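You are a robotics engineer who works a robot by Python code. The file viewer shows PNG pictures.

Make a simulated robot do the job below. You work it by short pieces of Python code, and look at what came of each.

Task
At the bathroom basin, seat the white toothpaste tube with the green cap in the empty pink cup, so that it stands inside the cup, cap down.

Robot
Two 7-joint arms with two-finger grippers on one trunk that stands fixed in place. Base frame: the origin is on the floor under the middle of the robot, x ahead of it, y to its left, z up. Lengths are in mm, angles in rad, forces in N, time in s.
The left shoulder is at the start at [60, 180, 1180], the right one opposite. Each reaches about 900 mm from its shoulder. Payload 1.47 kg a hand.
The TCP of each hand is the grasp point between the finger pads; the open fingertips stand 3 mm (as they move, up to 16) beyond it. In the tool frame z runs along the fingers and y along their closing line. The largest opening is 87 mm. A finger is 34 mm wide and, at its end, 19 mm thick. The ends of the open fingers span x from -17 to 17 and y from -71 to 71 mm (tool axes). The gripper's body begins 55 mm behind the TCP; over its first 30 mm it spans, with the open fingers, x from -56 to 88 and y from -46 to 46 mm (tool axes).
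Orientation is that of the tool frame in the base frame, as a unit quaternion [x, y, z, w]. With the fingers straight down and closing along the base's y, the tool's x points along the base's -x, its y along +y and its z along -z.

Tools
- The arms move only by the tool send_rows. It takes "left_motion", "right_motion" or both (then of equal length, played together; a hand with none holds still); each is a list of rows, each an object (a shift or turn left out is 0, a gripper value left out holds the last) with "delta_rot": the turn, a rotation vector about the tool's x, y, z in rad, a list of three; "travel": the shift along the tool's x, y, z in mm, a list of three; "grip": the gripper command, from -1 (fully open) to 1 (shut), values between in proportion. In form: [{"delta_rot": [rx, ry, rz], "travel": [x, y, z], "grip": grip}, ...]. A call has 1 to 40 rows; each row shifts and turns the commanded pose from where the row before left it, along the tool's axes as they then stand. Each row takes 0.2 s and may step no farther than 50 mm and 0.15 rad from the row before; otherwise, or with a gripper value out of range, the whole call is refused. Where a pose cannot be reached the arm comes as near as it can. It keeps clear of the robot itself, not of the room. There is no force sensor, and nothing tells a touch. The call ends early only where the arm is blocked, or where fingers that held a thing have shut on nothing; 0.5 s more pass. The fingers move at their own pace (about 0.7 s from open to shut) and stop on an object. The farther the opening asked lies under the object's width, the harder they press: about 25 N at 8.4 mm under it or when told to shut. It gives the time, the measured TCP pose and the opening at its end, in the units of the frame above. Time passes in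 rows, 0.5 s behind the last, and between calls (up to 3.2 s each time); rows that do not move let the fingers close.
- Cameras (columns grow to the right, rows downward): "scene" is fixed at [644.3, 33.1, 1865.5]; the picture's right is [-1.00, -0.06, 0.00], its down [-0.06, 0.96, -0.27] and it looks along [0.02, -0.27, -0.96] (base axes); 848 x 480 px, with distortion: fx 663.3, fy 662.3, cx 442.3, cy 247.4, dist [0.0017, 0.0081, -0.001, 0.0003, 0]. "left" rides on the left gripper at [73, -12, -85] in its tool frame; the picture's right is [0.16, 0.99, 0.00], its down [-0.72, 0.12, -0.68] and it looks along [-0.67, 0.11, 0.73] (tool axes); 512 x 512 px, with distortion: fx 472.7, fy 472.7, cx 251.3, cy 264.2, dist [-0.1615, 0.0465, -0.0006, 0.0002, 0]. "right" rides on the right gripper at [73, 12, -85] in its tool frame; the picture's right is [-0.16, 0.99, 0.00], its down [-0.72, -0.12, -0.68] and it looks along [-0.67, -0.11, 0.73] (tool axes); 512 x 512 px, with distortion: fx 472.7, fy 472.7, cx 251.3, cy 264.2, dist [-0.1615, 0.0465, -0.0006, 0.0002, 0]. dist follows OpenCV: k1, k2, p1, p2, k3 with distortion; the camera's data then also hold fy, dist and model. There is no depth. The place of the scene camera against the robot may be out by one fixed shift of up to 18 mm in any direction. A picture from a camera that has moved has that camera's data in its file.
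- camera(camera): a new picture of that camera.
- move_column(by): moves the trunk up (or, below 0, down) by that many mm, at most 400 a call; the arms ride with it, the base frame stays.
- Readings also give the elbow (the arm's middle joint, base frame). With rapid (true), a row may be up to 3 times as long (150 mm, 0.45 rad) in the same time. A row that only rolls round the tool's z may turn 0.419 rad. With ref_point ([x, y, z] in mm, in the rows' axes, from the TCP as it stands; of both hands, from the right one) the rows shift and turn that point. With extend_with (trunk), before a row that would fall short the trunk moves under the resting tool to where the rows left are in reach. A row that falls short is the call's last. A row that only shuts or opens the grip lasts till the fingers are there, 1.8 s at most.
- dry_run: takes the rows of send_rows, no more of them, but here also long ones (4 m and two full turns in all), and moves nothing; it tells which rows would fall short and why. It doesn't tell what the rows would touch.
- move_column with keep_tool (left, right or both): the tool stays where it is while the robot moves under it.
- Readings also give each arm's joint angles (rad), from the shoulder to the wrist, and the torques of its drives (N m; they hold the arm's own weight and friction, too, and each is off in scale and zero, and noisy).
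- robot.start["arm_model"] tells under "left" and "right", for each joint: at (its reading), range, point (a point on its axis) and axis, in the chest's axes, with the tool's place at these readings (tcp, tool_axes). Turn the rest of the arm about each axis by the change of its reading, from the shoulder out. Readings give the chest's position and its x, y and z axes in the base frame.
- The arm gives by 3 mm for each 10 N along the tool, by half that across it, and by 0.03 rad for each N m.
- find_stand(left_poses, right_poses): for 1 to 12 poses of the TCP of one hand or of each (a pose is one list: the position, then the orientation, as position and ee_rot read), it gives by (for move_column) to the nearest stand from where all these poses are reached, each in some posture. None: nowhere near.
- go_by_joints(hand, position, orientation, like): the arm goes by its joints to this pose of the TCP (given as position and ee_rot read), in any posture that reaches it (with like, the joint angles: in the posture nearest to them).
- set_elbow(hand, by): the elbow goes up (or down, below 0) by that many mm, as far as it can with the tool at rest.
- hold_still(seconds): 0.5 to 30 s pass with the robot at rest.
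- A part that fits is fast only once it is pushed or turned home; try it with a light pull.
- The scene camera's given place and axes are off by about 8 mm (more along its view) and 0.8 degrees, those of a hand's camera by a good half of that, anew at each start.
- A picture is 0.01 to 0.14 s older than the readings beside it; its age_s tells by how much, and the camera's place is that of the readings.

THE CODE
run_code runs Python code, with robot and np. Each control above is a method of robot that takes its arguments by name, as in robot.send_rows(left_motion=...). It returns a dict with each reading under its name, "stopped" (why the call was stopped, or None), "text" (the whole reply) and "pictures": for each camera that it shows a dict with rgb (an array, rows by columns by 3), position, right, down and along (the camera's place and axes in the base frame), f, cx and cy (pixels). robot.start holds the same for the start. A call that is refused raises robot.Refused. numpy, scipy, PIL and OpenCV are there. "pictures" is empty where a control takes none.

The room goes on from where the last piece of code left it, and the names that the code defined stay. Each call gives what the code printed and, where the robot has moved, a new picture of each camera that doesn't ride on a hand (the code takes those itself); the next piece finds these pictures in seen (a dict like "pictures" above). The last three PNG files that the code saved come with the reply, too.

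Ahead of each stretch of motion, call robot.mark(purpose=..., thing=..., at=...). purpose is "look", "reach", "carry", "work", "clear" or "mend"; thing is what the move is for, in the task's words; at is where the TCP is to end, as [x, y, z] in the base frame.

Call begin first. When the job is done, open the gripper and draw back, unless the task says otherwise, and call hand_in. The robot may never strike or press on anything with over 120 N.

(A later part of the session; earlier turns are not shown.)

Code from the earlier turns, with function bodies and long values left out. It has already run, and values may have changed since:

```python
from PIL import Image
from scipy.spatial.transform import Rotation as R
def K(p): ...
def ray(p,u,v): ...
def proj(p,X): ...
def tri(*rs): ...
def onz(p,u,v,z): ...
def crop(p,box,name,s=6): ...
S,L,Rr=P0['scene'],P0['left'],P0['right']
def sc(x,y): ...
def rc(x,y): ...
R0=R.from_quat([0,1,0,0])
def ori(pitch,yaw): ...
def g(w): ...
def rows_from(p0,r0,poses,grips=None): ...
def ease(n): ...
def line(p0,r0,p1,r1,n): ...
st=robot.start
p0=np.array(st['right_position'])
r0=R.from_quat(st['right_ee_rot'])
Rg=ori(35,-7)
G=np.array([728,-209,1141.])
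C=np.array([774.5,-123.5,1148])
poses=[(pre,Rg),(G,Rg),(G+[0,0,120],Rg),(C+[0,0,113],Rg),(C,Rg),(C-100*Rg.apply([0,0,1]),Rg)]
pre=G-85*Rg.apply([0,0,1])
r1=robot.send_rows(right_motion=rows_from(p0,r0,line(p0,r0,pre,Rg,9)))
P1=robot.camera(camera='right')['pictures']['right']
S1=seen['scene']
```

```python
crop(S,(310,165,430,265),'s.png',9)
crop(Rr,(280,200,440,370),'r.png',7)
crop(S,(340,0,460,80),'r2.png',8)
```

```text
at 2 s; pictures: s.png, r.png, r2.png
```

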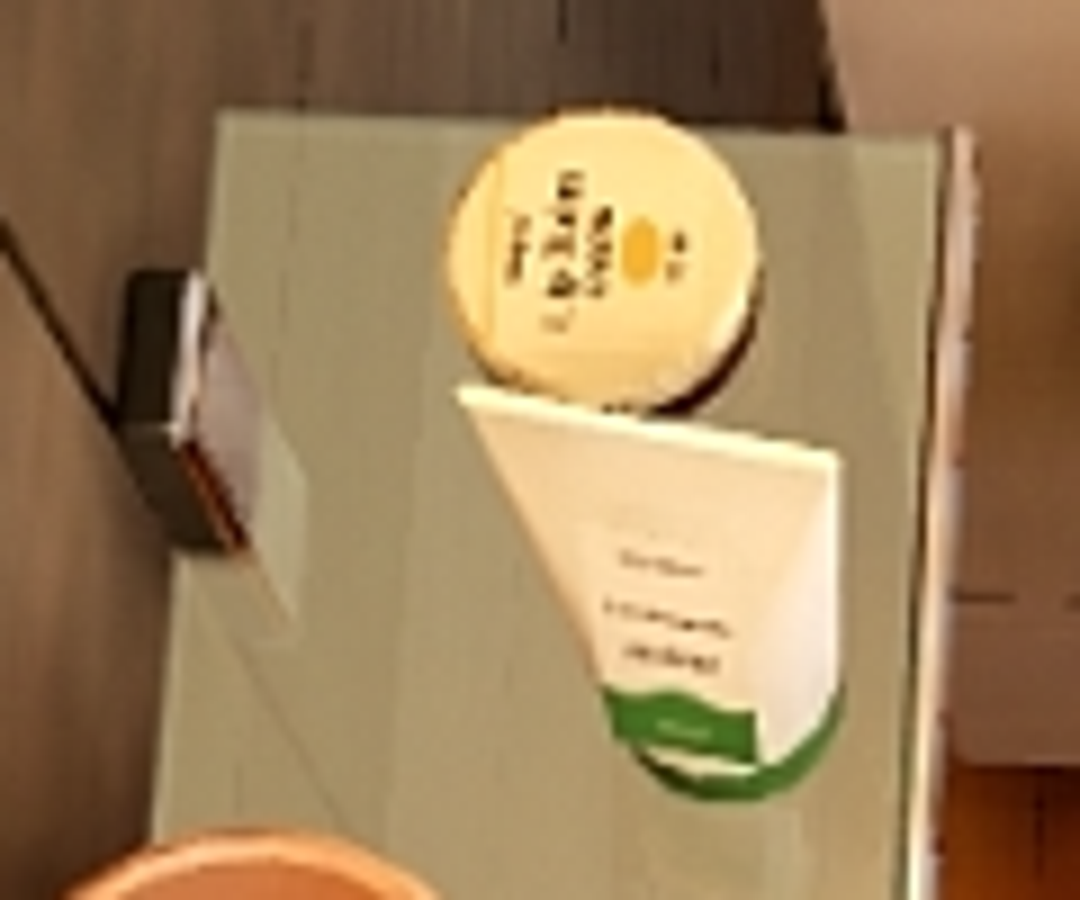

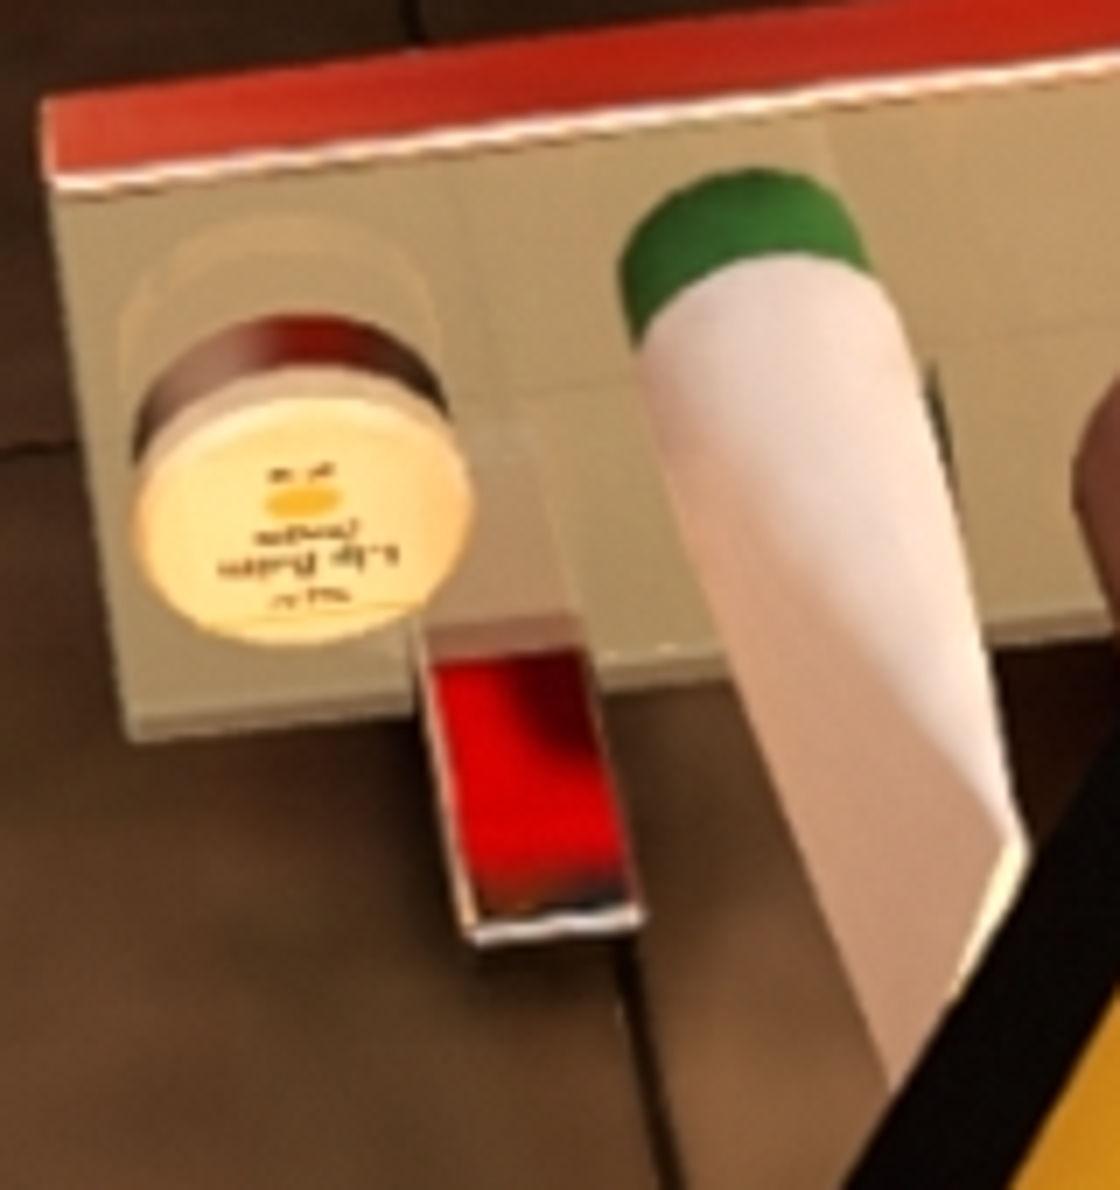

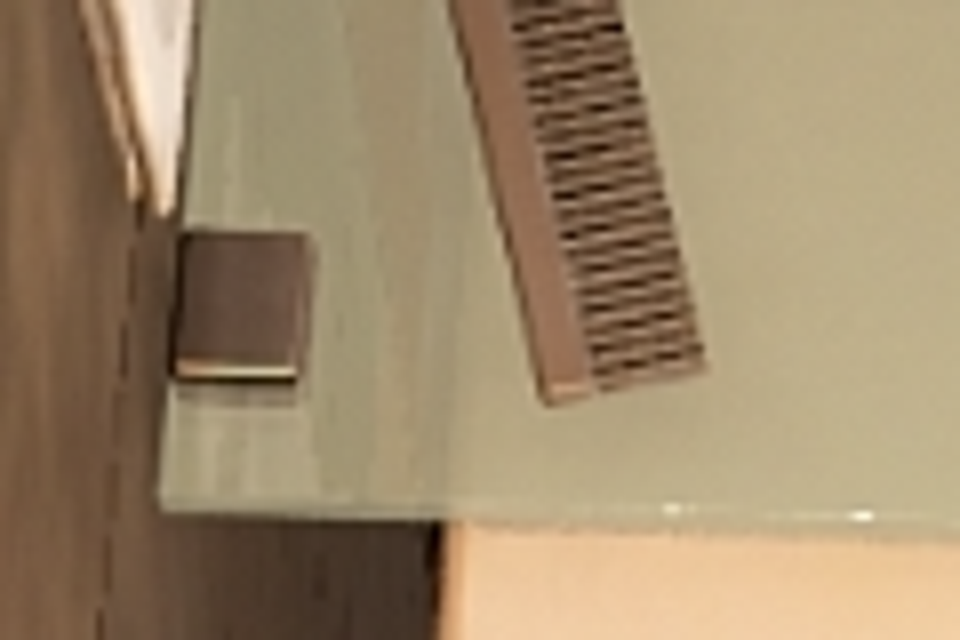

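```python
from scipy.optimize import least_squares
def cv_(o,s): return lambda x,y:(o[0]+x/s-.5,o[1]+y/s-.5)
a=cv_((310,165),9);b=cv_((280,200),7);c=cv_((120,0),7);d=cv_((340,0),8);h=cv_((0,0),2);e=cv_((352,0),7);f0=cv_((540,0),4);f1=cv_((400,105),7)
obs={'cf':{'S':a(838,461),'0':b(1015,843),'1':c(955,364)},'cb':{'S':a(458,394),'1':c(1033,866)},
'sb':{'S':a(219,112),'0':b(130,744),'1':c(188,203)},'k1':{'S':a(198,272),'0':b(474,938),'1':c(618,470)},
'k2':{'S':a(178,438),'0':b(643,917),'1':c(882,405)},'dot':{'S':a(641,251),'0':b(303,501)},'rail':{'S':a(962,130),'0':b(55,187)},
'comb1':{'S':d(548,405),'0':h(133,437)},'comb2':{'S':d(708,370),'0':h(99,397)},'sh2':{'S':d(160,505),'0':h(215,521)}}
cams={'S':S,'0':Rr,'1':P1}
def adj(p,x):
    A=np.stack([p['right'],p['down'],p['along']],1);q=dict(p)
    q['position']=p['position']+A@x[:3];B=A@R.from_rotvec(x[3:6]).as_matrix()
    q['right'],q['down'],q['along']=B.T;return q
names=list(obs)
X0=np.concatenate([tri(*[ray(cams[k],*v) for k,v in obs[n].items()])[0] for n in names])
p1=np.array(r1['right_position']);q1=R.from_quat(r1['right_ee_rot'])
rim1=[e(*x) for x in [(238,570),(320,400),(470,272),(660,187),(850,143),(1000,140),(1110,168),(1110,535),(960,640),(790,708),(560,748),(400,735),(290,680)]]
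rimS=[sc(*x) for x in [(295,594),(457,760),(280,938),(113,770),(170,640),(415,648),(400,890)]]
def res(x):
    C={'S':adj(S,x[:6]),'0':adj(Rr,x[6:12]),'1':adj(P1,x[6:12])}
    r=[x[:3]/10,x[3:6]/0.009,x[6:9]/2.7,x[9:12]/0.005]
    X=dict(zip(names,x[25:].reshape(-1,3)))
    for n in names:
        for k,v in obs[n].items(): r.append((proj(C[k],X[n])[0]-v)/(0.6 if k=='S' else 1.0))
    for base,o0,o1 in ((x[12:15],[f0(313,335),f0(398,338)],[f1(418,740),f1(526,781)]),(x[15:18],[f0(232,595),f0(370,600)],[f1(112,1040),f1(298,1102)])):
        T=np.array([base*[-1,1,1],base])
        r.append((proj(C['S'],p0+r0.apply(T))-o0).ravel()/1.0);r.append((proj(C['S'],p1+q1.apply(T))-o1).ravel()/1.0)
    r.append([(x[16]-70)/2,(x[17]+8)/6])
    for k,pts in (('S',rimS),('1',rim1)):
        for u in pts:
            o,dd=ray(C[k],*u);Y=o+dd*(x[20]-o[2])/dd[2];r.append([(np.hypot(*(Y[:2]-x[18:20]))-x[21])/0.6])
    T=np.array([x[22:25]*[1,-1,1],x[22:25]])
    r.append((proj(C['1'],p1+q1.apply(T))-[h(124,892),h(775,867)]).ravel()/3)
    r.append([(x[22]-16)/2,(X['cf'][2]-X['cb'][2])/0.3])
    return np.concatenate([np.ravel(i) for i in r])
x0=np.concatenate([np.zeros(12),[9,35,-60],[15,70,-8],[775,-123,1115,33],[16,20,-50],X0])
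sol=least_squares(res,x0,diff_step=None,x_scale='jac');x=sol.x
np.set_printoptions(suppress=True,precision=2,linewidth=150)
sd=np.sqrt(np.diag(np.linalg.inv(sol.jac.T@sol.jac)))
print(sol.cost,x[:3],np.degrees(x[3:6]),x[6:9],np.degrees(x[9:12]));print(x[12:18],'cup',x[18:22],sd[18:22],x[22:25])
for n,v,s_ in zip(names,x[25:].reshape(-1,3),sd[25:].reshape(-1,3)): print(n,v,s_)
print(sol.fun)
Sa,R0a,R1a=adj(S,x[:6]),adj(Rr,x[6:12]),adj(P1,x[6:12])
zs=x[25:].reshape(-1,3)[2,2]
print('cap',tri(ray(Sa,*sc(607,490)),ray(R0a,*rc(463,233))),'cupbottom',onz(Sa,*sc(360,858),zs))
```

```text
15.710432761987724 [-6.05  2.31 -3.57] [-0.3  -0.24  0.72] [2.23 1.96 6.84] [ 0.44 -0.22 -0.19]
[  9.22  34.26 -73.73  16.14  71.75 -19.08] cup [ 787.22 -120.19 1107.52   34.1 ] [1.84 1.03 2.32 0.25] [ 16.64  19.71 -56.73]
cf [ 713.96 -203.06 1132.47] [1.48 0.89 2.41]
cb [ 763.73 -210.2  1132.44] [1.73 0.99 2.41]
sb [ 824.63 -297.82 1003.64] [2.6  1.87 3.9 ]
k1 [ 814.54 -251.83 1056.45] [2.24 1.42 3.15]
k2 [ 815.27 -227.59 1055.47] [2.26 1.32 3.09]
dot [ 754.59 -269.46 1026.65] [2.16 1.55 3.7 ]
rail [ 708.83 -297.69 1009.64] [2.09 1.66 4.  ]
comb1 [ 744.7  -573.1   890.23] [3.63 5.4  8.22]
comb2 [ 711.74 -581.78  891.38] [3.45 5.72 8.6 ]
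sh2 [ 824.47 -548.68  885.66] [4.1  4.83 7.59]
[-0.61  0.23 -0.36 -0.57 -0.46  1.39  0.82  0.73  2.53  1.53 -0.78 -0.68 -0.27  0.32  0.18 -0.05 -0.27 -0.06  0.14 -0.05  0.07  0.16 -0.05 -0.17
  0.17 -0.16  0.01  0.02  0.09  0.74 -0.51 -0.6  -0.12  0.66  0.15 -0.2  -0.54 -0.52  0.53  0.28  0.02  0.05 -0.05  0.04  0.02  0.04 -0.03  0.03
  0.01 -0.17  0.2  -0.1  -0.01  0.12 -0.13  0.07 -0.   -0.07  0.09 -0.05  0.54  0.05  0.51  0.13 -0.2  -0.21 -0.22 -0.08 -0.27 -0.   -0.21  0.18
 -0.13 -0.33 -0.22 -0.36  0.88 -1.85  0.39 -0.63  0.54 -0.94  0.53 -0.21  0.35 -0.65 -0.78  0.51  0.37  0.44  0.29 -0.4  -1.17  0.2   0.44  0.52
  0.5  -0.3   0.16  1.18  0.   -1.05  0.32  0.1 ]
cap (array([ 738.1, -206.6, 1008.2]), [0.3, 0.3]) cupbottom [ 787.3 -121.2 1003.6]
at 2 s; pictures: none, as the robot has not moved
```

```python
def fit(w):
    s=least_squares(lambda x:res(x)*w,x,x_scale='jac');y=s.x
    print(round(s.cost,1),y[:3],y[6:9],np.degrees(y[9:12]),'tip',y[15:18],'root',y[22:25],'\n   cup',y[18:22],'crimp',(y[25:28]+y[28:31])/2,'shelf',y[31:34]);return y
n=len(sol.fun)
w=np.ones(n);w[79]=0.01;fit(w)
w[8]=0.5;w[2]=.7;fit(w)
w[79]=2;fit(w)
print(tri(ray(Rr,*obs['cf']['0']),ray(P1,*obs['cf']['1'])))
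for nm,pp,pq,cam in (('0',p0,r0,Rr),('1',p1,q1,P1)):
    print(pq.inv().apply(cam['position']-pp),pq.inv().apply(cam['along'])*100,pq.inv().apply(cam['right'])*100)
im=np.clip((P1['rgb']/255.)**0.45*255,0,255).astype('uint8');Image.fromarray(im).resize((1024,1024),Image.BICUBIC).save('r.png')
```

```text
15.4 [-6.2   2.51 -3.64] [2.23 1.94 6.82] [ 0.43 -0.23 -0.19] tip [ 16.14  71.79 -18.82] root [ 16.66  19.71 -56.72] 
   cup [ 787.25 -120.19 1107.51   34.12] crimp [ 738.98 -206.65 1132.34] shelf [ 824.77 -297.91 1003.49]
12.6 [-5.44  1.62 -3.89] [2.16 1.8  7.88] [ 0.32 -0.2  -0.16] tip [ 16.16  71.38 -17.65] root [ 16.66  19.46 -56.28] 
   cup [ 788.23 -120.46 1107.75   34.15] crimp [ 739.74 -206.83 1132.59] shelf [ 825.68 -297.92 1004.09]
13.2 [-5.13  1.23 -3.76] [2.14 1.83 7.92] [ 0.32 -0.19 -0.17] tip [ 16.15  71.31 -18.17] root [ 16.63  19.44 -56.29] 
   cup [ 788.19 -120.46 1107.78   34.1 ] crimp [ 739.47 -206.79 1132.81] shelf [ 825.41 -297.75 1004.39]
(array([ 710.3, -202.9, 1134.5]), [2.9, 2.9])
[ 72.5  10.5 -85.9] [-67.15 -10.74  73.32] [-15.82  98.74  -0.03]
[ 73.26  11.19 -86.1 ] [-66.96 -10.87  73.48] [-15.71  98.76   0.29]
at 2 s; pictures: r.png
```

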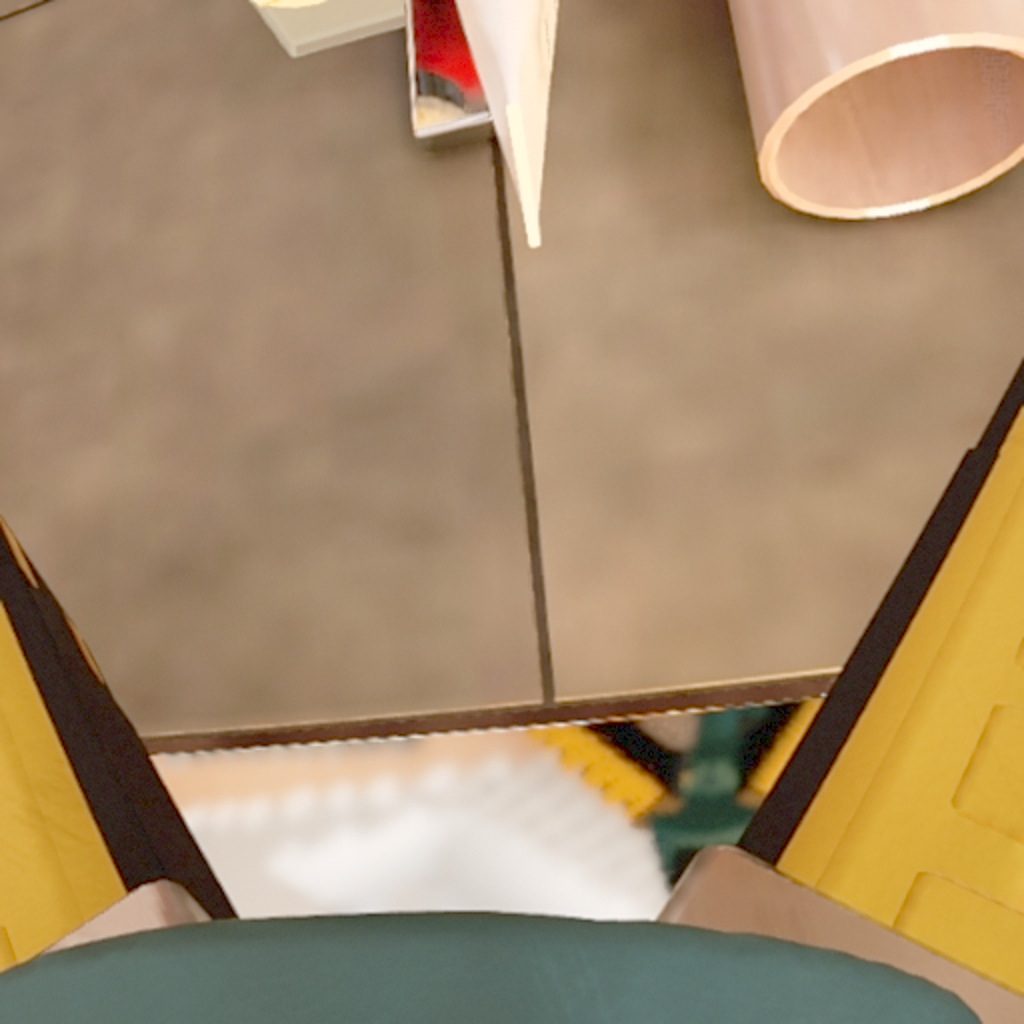

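```python
Rg2=ori(35,-8);G=np.array([740.5,-206.9,1129.5])
robot.mark(purpose='reach',thing='white toothpaste tube with the green cap',at=[float(v) for v in G])
r2=robot.send_rows(right_motion=rows_from(pre,Rg,line(pre,Rg,G,Rg2,6),[g(40)]*6))
print(r2['text'])
P2=robot.camera(camera='right')['pictures']['right']
Image.fromarray(P2['rgb']).resize((1024,1024),Image.BICUBIC).save('r.png')
print(proj(adj(P2,x[6:12]),[x[25:28],x[28:31],r2['right_position']])*2+1)
S2=robot.camera(camera='scene')['pictures']['scene'];crop(S2,(290,140,470,340),'s.png',5)
```

```text
clock: 4.1
left_position: [596.1, 136.6, 1218.4]
left_ee_rot: [0.0, 1.0, 0.0, -0.001]
left_grip_width: 86.8
left_joint angles: [-0.216, 0.552, 0.003, 1.396, -0.358, 1.292, 0.337]
left_joint torques: [-6.04, -12.45, 2.81, -6.44, 0.07, 0.03, 0.0]
left_elbow: [278.0, 234.0, 1467.5]
right_position: [740.9, -208.5, 1129.1]
right_ee_rot: [0.065, 0.951, -0.021, 0.302]
right_grip_width: 41.6
right_joint angles: [-0.136, 0.719, -0.147, 1.415, -0.689, 0.483, 0.613]
right_joint torques: [-7.58, -21.29, 1.16, -8.54, -0.45, -0.6, 0.16]
right_elbow: [329.9, -236.1, 1425.2]
right joints allow a turn about the tool's z of: [3.665, -3.84]
trunk travel left (down, up): [-180.0, 50.0]
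chest position: [30.1, -0.7, 1180.0]
chest axes: [[1.0, 0.0, 0.0001], [0.0, 1.0, 0.0], [-0.0001, 0.0, 1.0]]
[[463.29 446.87]
 [525.45 556.03]
 [488.05 491.68]]
at 4 s; pictures: scene, r.png, s.png
```

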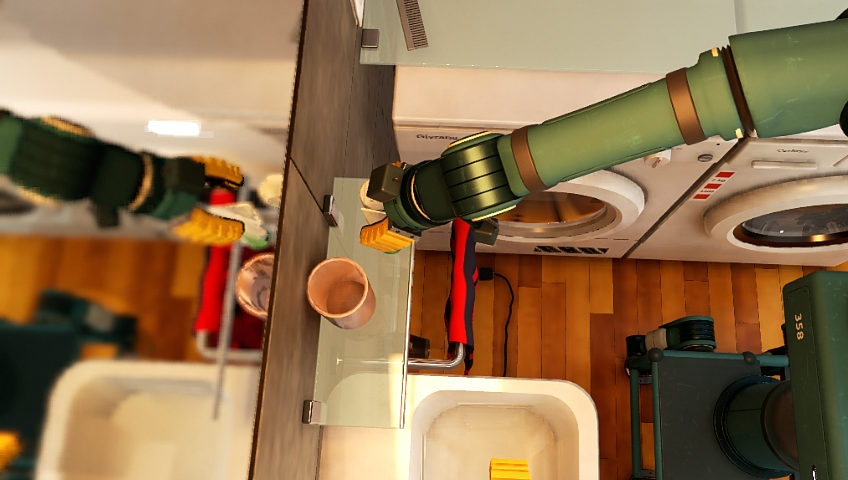

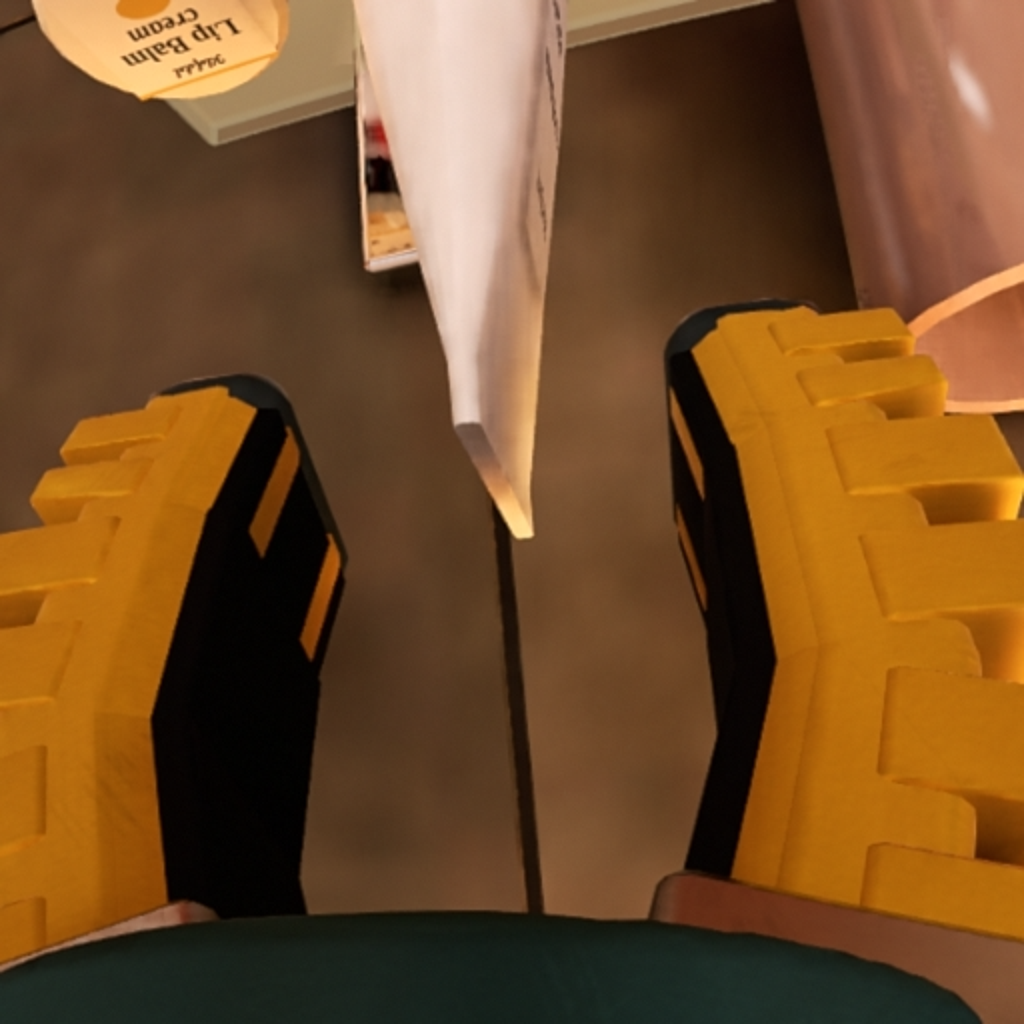

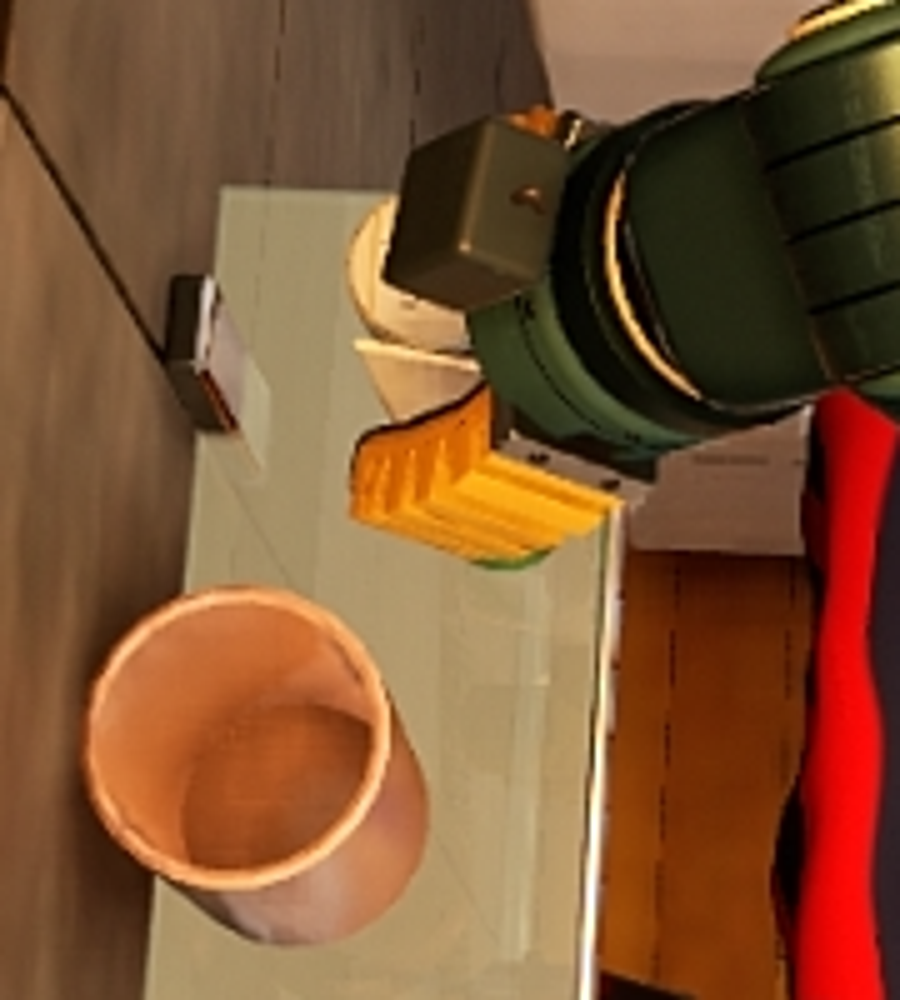

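```python
p2=np.array(r2['right_position']);q2=R.from_quat(r2['right_ee_rot'])
obs2={'cf':h(467,424),'cb':h(523,537),'sb':h(214,146),'k1':h(368,268),'dot':h(144,2)}
rim2=[h(915,330),h(960,301),h(1015,275),h(960,407),h(1015,405)]
def res2(x):
    r=list(res(x)*w);C2=adj(P2,x[6:12]);X=dict(zip(names,x[25:].reshape(-1,3)))
    for n,v in obs2.items(): r+=list((proj(C2,X[n])[0]-v)/2)
    for u in rim2:
        o,dd=ray(C2,*u);Y=o+dd*(x[20]-o[2])/dd[2];r.append((np.hypot(*(Y[:2]-x[18:20]))-x[21])/2)
    return np.array(r)
w[79]=.3
s2=least_squares(res2,x,x_scale='jac');y=s2.x
print(round(s2.cost,1),y[:3],y[6:9],np.degrees(y[9:12]),'\n cup',y[18:22],'crimp',y[25:28],y[28:31],'shelf',y[31:34]);print(s2.fun[-15:])
C2=adj(P2,y[6:12]);Sa=adj(S,y[:6]);R0a=adj(Rr,y[6:12])
print('crimp in tool',q2.inv().apply(y[25:31].reshape(2,3)-p2))
def symtri(ul,ur):
    o,dl=ray(C2,*h(*ul));_,dr=ray(C2,*h(*ur));o=q2.inv().apply(o-p2);dl=q2.inv().apply(dl);dr=q2.inv().apply(dr)
    m=np.array([1,-1,1]);out=[tri((o*m,dl*m),(o,dr))]
    for dd in (dl,dr): out.append(o+dd*(16.5-o[0])/dd[0])
    return out
print(symtri((257,409),(691,350)));print(symtri((153,718),(776,660)));print(symtri((207,513),(735,443)));print(symtri((250,378),(697,315)))
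print('cap',tri(ray(Sa,*sc(607,490)),ray(R0a,*rc(463,233))))
# cup floor circle
fl=[sc(*v) for v in [(221,900),(219,860),(235,805),(275,755),(330,730),(380,727),(435,742)]]
ob=[sc(*v) for v in [(515,860),(505,915),(470,970),(420,1005),(360,1014),(310,1007)]]
for nm,pts in (('floor',fl),('outer',ob)):
    s=least_squares(lambda t:[np.hypot(*((lambda o,dd:(o+dd*(t[0]-o[2])/dd[2]))(*ray(Sa,*u))[:2]-y[18:20]))-t[1] for u in pts],[1010,31]);print(nm,s.x,s.fun)
```

```text
19.3 [-6.18  5.16 -6.24] [2.54 1.45 6.21] [ 0.75 -0.51 -0.02] 
 cup [ 789.95 -119.42 1103.86   34.52] crimp [ 716.11 -203.34 1128.5 ] [ 766.31 -210.92 1128.42] shelf [ 828.36 -300.48  995.54]
[-0.39 -0.24  0.44  0.83 -0.21  0.35 -0.26  0.55  0.14  0.42  0.57  0.46  0.31 -0.48 -0.73]
crimp in tool [[ 20.98   1.74 -14.09]
 [-20.44   1.07  15.27]]
[(array([14.3, 23.8,  3.6]), [0.0, 0.0]), array([ 16.5 , -22.31,   0.2 ]), array([16.5 , 23.38,  0.03])]
[(array([ 13.7,  24.1, -38.1]), [0.1, 0.1]), array([ 16.5 , -22.19, -40.24]), array([ 16.5 ,  23.53, -40.38])]
[(array([ 14.3,  25.4, -13.4]), [0.2, 0.2]), array([ 16.5 , -23.72, -16.42]), array([ 16.5 ,  24.93, -15.9 ])]
[(array([15.7, 25.2,  8.2]), [0.0, 0.0]), array([ 16.5 , -24.61,   6.86]), array([16.5 , 25.01,  6.75])]
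cap (array([ 740.7, -207.2, 1001.2]), [0.7, 0.7])
floor [999.5   31.74] [ 0.2   0.04 -0.    0.32 -0.14 -0.41 -0.  ]
outer [992.83  33.09] [ 0.37  0.07  0.02  0.2  -0.53 -0.13]
at 4 s; pictures: none, as the robot has not moved
```

```python
G2=G+np.array([1.0,0.7,-6.0])
robot.mark(purpose='reach',thing='white toothpaste tube with the green cap',at=[float(v) for v in G2])
poses=line(G,Rg2,G2,Rg2,2)+[(G2,Rg2)]
r3=robot.send_rows(right_motion=rows_from(G,Rg2,poses,[g(30),g(18),1]))
def show(r):
    for k in ('stopped','clock','right_position','right_ee_rot','right_grip_width','right_joint angles','right_joint torques'): print(k,r[k])
show(r3)
P3=robot.camera(camera='right')['pictures']['right']
Image.fromarray(P3['rgb']).resize((1024,1024),Image.BICUBIC).save('r.png')
S3=robot.camera(camera='scene')['pictures']['scene'];crop(S3,(290,140,470,340),'s.png',5)
```

```text
stopped None
clock 5.6
right_position [742.0, -206.3, 1124.1]
right_ee_rot [0.064, 0.951, -0.021, 0.303]
right_grip_width 0.3
right_joint angles [-0.138, 0.726, -0.155, 1.421, -0.695, 0.468, 0.621]
right_joint torques [-6.68, -20.08, 0.65, -7.72, -0.26, -0.16, 0.13]
at 6 s; pictures: scene, r.png, s.png
```

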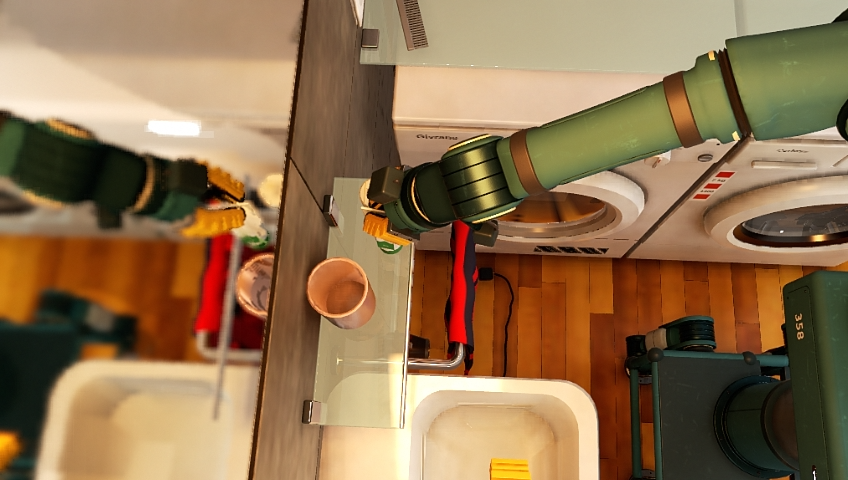

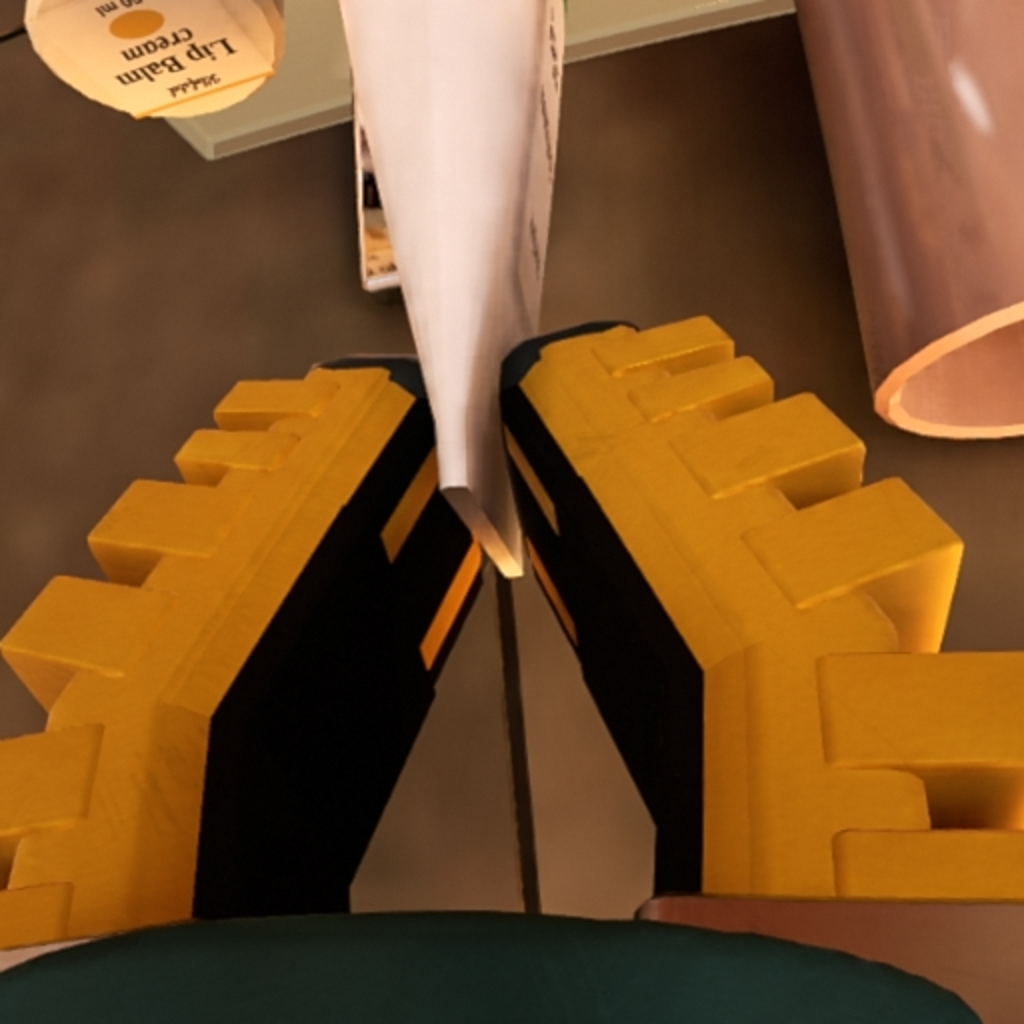

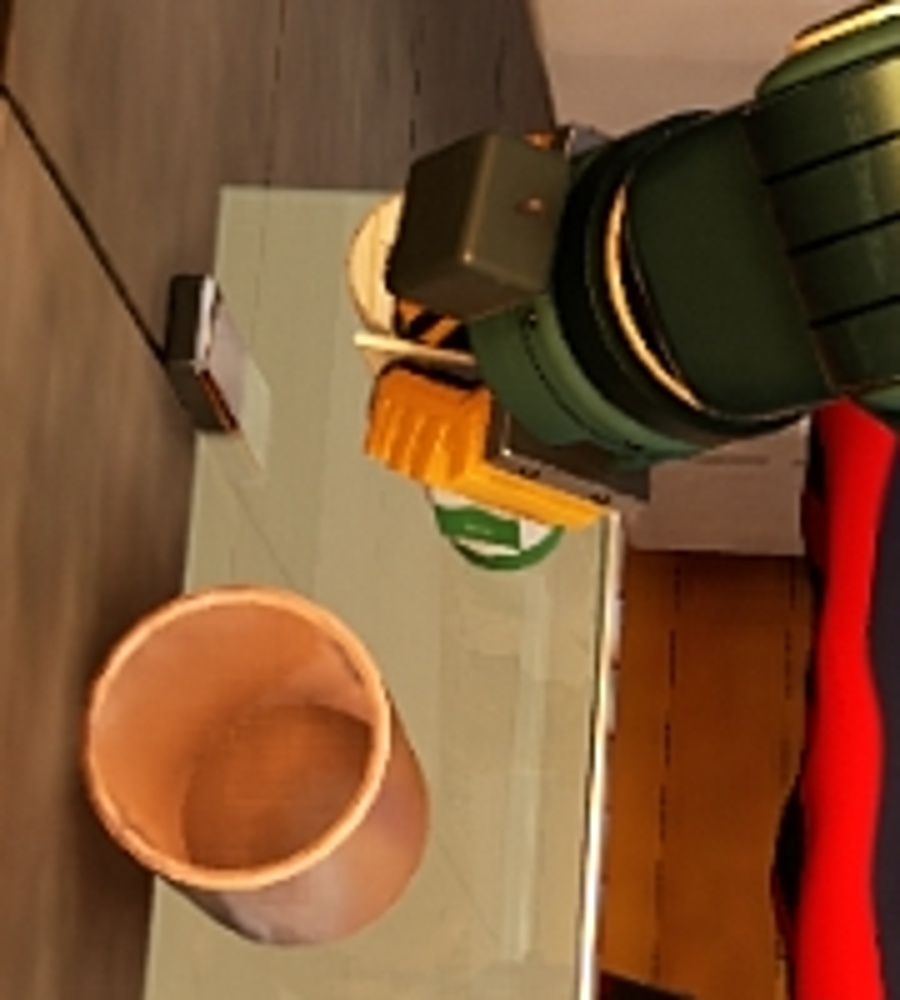

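```python
tc=(y[25:28]+y[28:31])/2
dxy=y[18:20]-tc[:2];print(dxy)
Cg=G2+np.array([dxy[0]-1,dxy[1],6.5])
robot.mark(purpose='carry',thing='white toothpaste tube with the green cap',at=[float(v) for v in Cg])
L1=G2+[0,0,20]
r4=robot.send_rows(right_motion=rows_from(G2,Rg2,line(G2,Rg2,L1,Rg2,3)))
show(r4)
P4=robot.camera(camera='right')['pictures']['right']
Image.fromarray(P4['rgb']).resize((1024,1024),Image.BICUBIC).save('r.png')
S4=robot.camera(camera='scene')['pictures']['scene'];crop(S4,(290,140,470,340),'s.png',5)
```

```text
[48.74 87.71]
stopped None
clock 6.7
right_position [741.8, -206.6, 1143.0]
right_ee_rot [0.065, 0.951, -0.02, 0.302]
right_grip_width 0.0
right_joint angles [-0.136, 0.705, -0.133, 1.396, -0.675, 0.517, 0.592]
right_joint torques [-7.12, -21.9, 1.8, -8.55, -0.38, -0.54, 0.06]
at 7 s; pictures: scene, r.png, s.png
```

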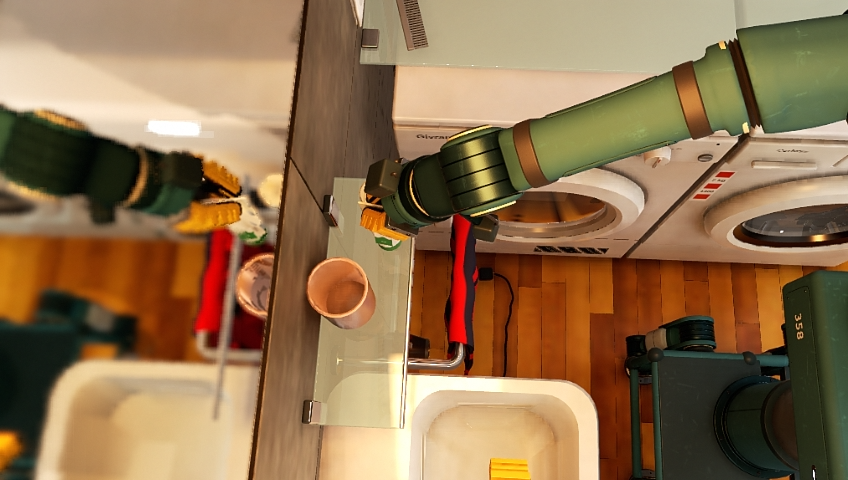

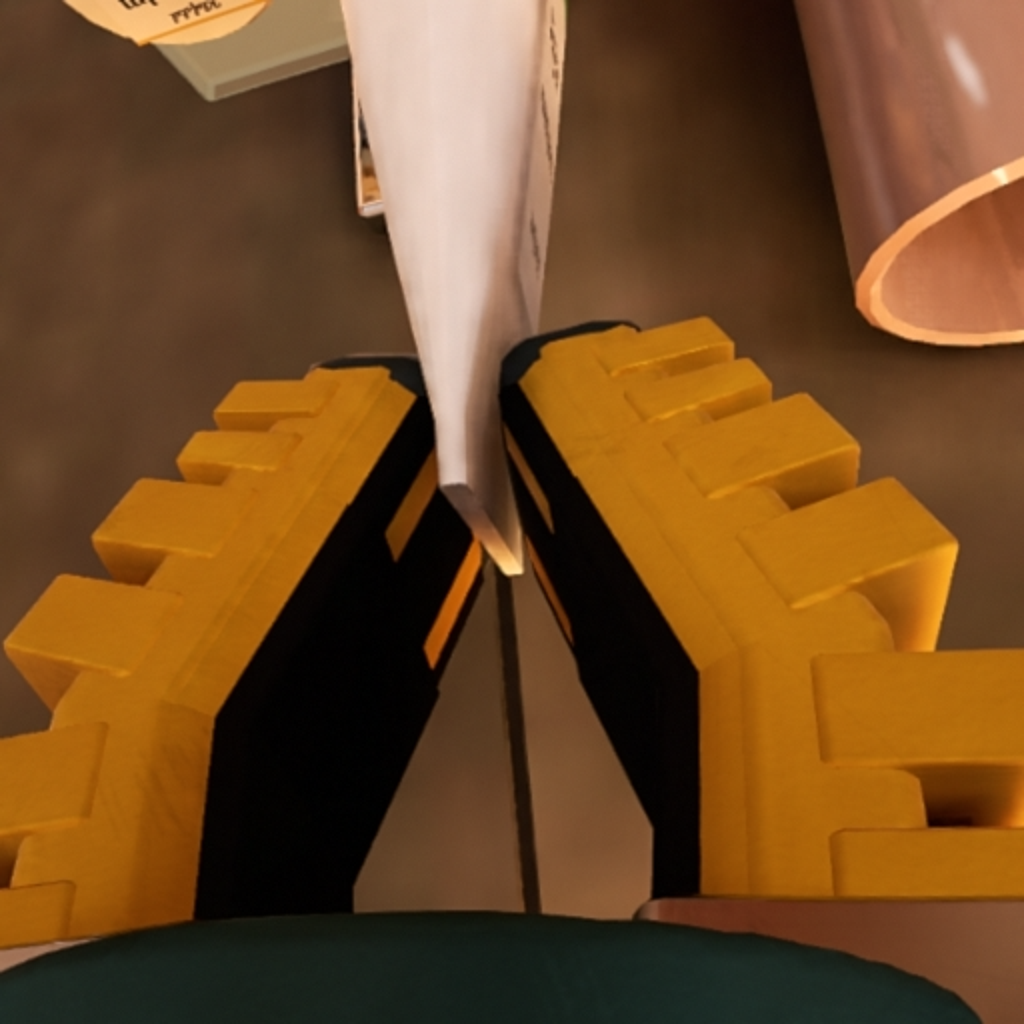

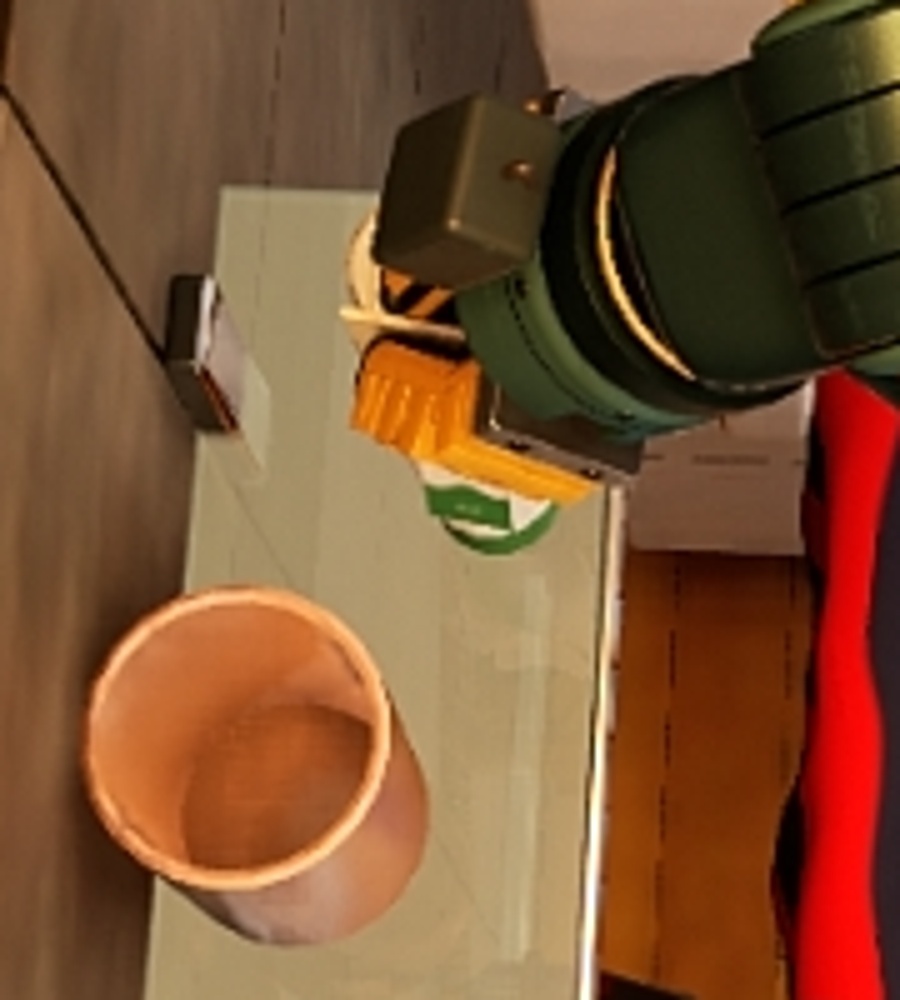

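```python
H=np.array([Cg[0],Cg[1],G2[2]+128])
cp=np.array([L1,L1+[0,0,100],[L1[0],L1[1],H[2]+12],H])
def bez(cp,n):
    t=np.linspace(0,1,400)[:,None];B=(1-t)**3*cp[0]+3*(1-t)**2*t*cp[1]+3*(1-t)*t*t*cp[2]+t**3*cp[3]
    s=np.r_[0,np.cumsum(np.linalg.norm(np.diff(B,axis=0),axis=1))]
    return np.stack([np.interp(ease(n)*s[-1],s,B[:,i]) for i in range(3)],1)
pts=bez(cp,11)
gap=np.linalg.norm(pts[:,:2]-H[:2],axis=1)-54;up=pts[:,2]-G2[2]-110
print(np.c_[gap,up]);assert (np.maximum(gap,up)>12).all()
r5=robot.send_rows(right_motion=rows_from(L1,Rg2,[(p,Rg2) for p in pts]))
show(r5)
P5=robot.camera(camera='right')['pictures']['right']
Image.fromarray(P5['rgb']).resize((1024,1024),Image.BICUBIC).save('r.png')
S5=robot.camera(camera='scene')['pictures']['scene'];crop(S5,(270,170,450,350),'s.png',5)
```

```text
[[ 45.86 -85.58]
 [ 45.84 -73.45]
 [ 45.65 -55.33]
 [ 44.64 -32.96]
 [ 40.5   -8.39]
 [ 26.38  12.63]
 [  2.9   20.35]
 [-19.47  20.97]
 [-37.55  19.76]
 [-49.61  18.51]
 [-54.    18.  ]]
stopped None
clock 9.4
right_position [789.1, -118.8, 1250.3]
right_ee_rot [0.065, 0.951, -0.02, 0.302]
right_grip_width 0.0
right_joint angles [-0.26, 0.857, -0.054, 0.89, -0.586, 0.923, 0.508]
right_joint torques [-8.11, -23.05, 1.19, -10.15, -0.55, -0.74, 0.13]
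at 9 s; pictures: scene, r.png, s.png
```

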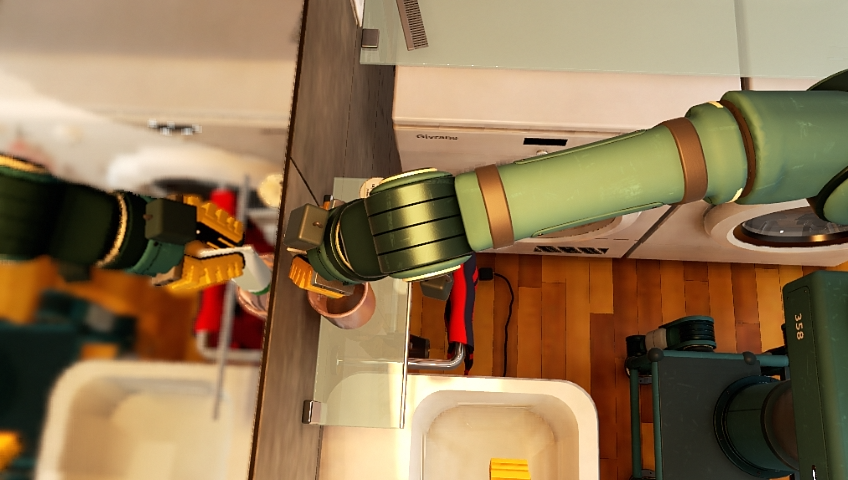

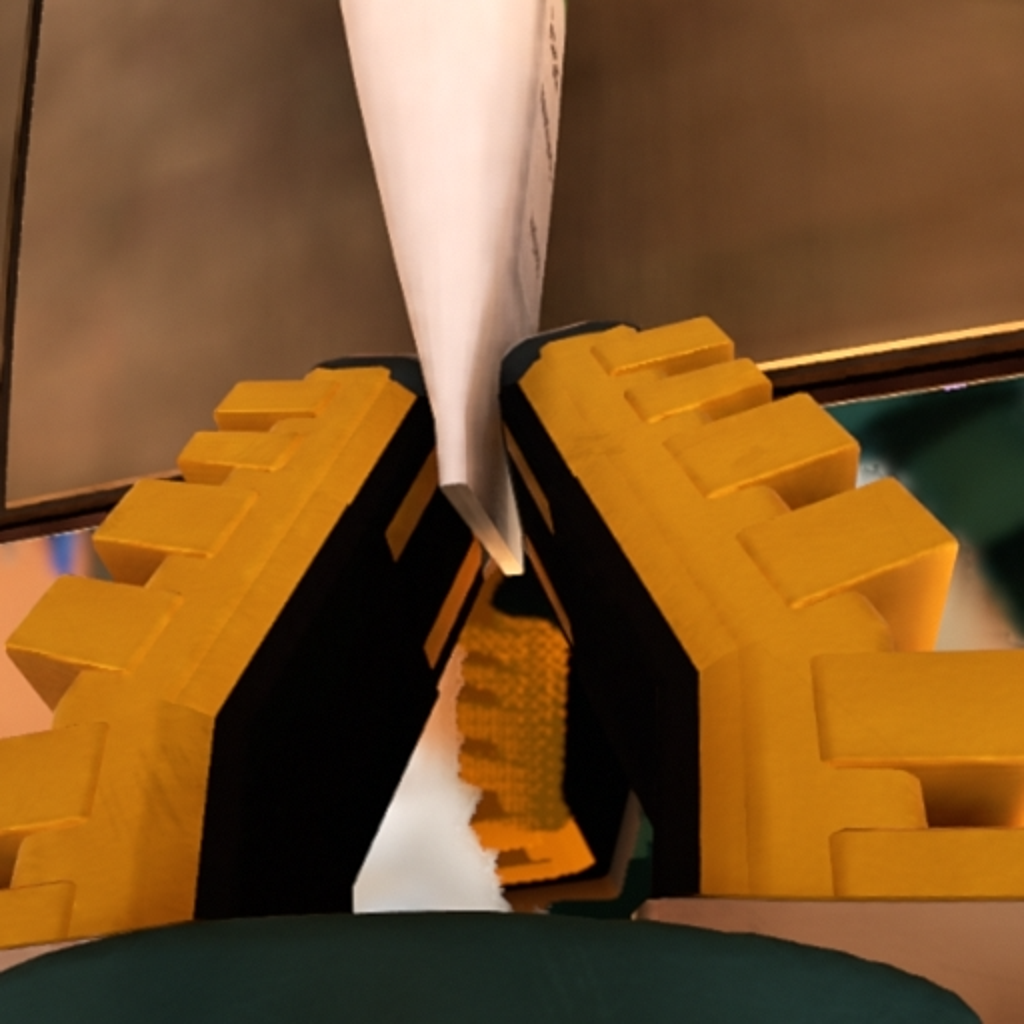

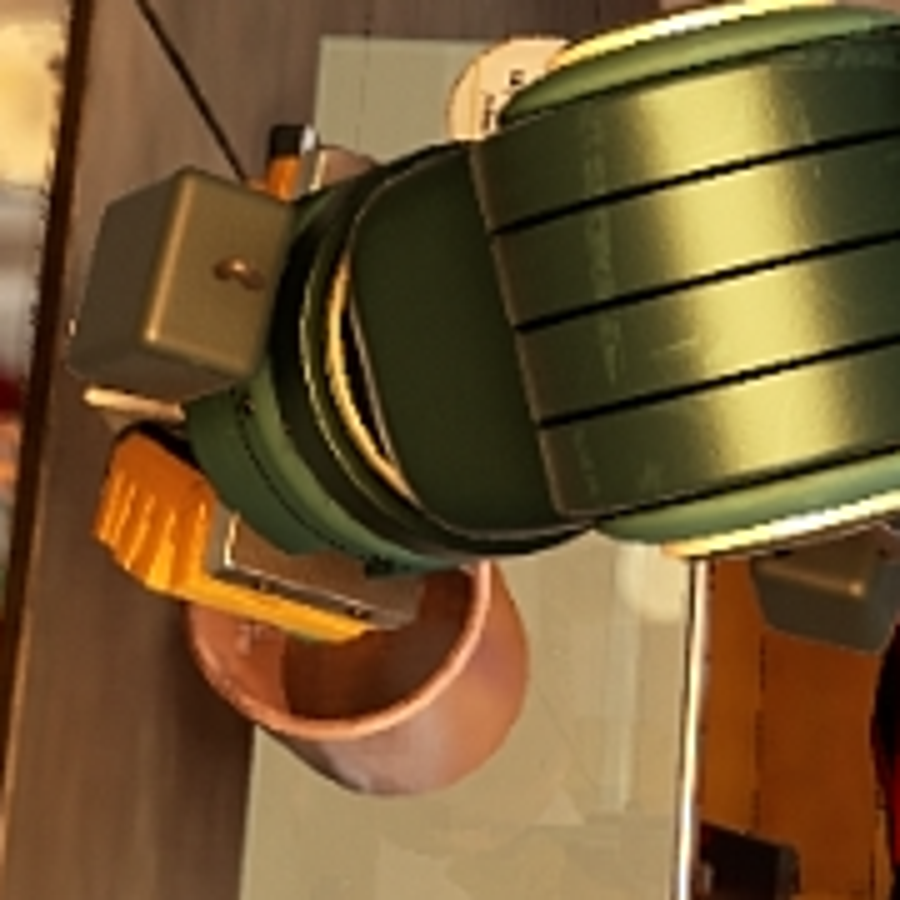

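```python
D1=np.array([H[0],H[1],G2[2]+9.0])
r6=robot.send_rows(right_motion=rows_from(H,Rg2,line(H,Rg2,D1,Rg2,10)))
show(r6)
P6=robot.camera(camera='right')['pictures']['right']
Image.fromarray(P6['rgb']).resize((1024,1024),Image.BICUBIC).save('r.png')
S6=robot.camera(camera='scene')['pictures']['scene'];crop(S6,(270,170,450,350),'s.png',5)
```

```text
stopped None
clock 11.7
right_position [788.1, -119.3, 1131.6]
right_ee_rot [0.065, 0.951, -0.021, 0.302]
right_grip_width 0.0
right_joint angles [-0.229, 0.916, -0.108, 1.119, -0.677, 0.646, 0.665]
right_joint torques [-8.01, -23.47, 0.95, -9.73, -0.5, -0.7, 0.11]
at 12 s; pictures: scene, r.png, s.png
```

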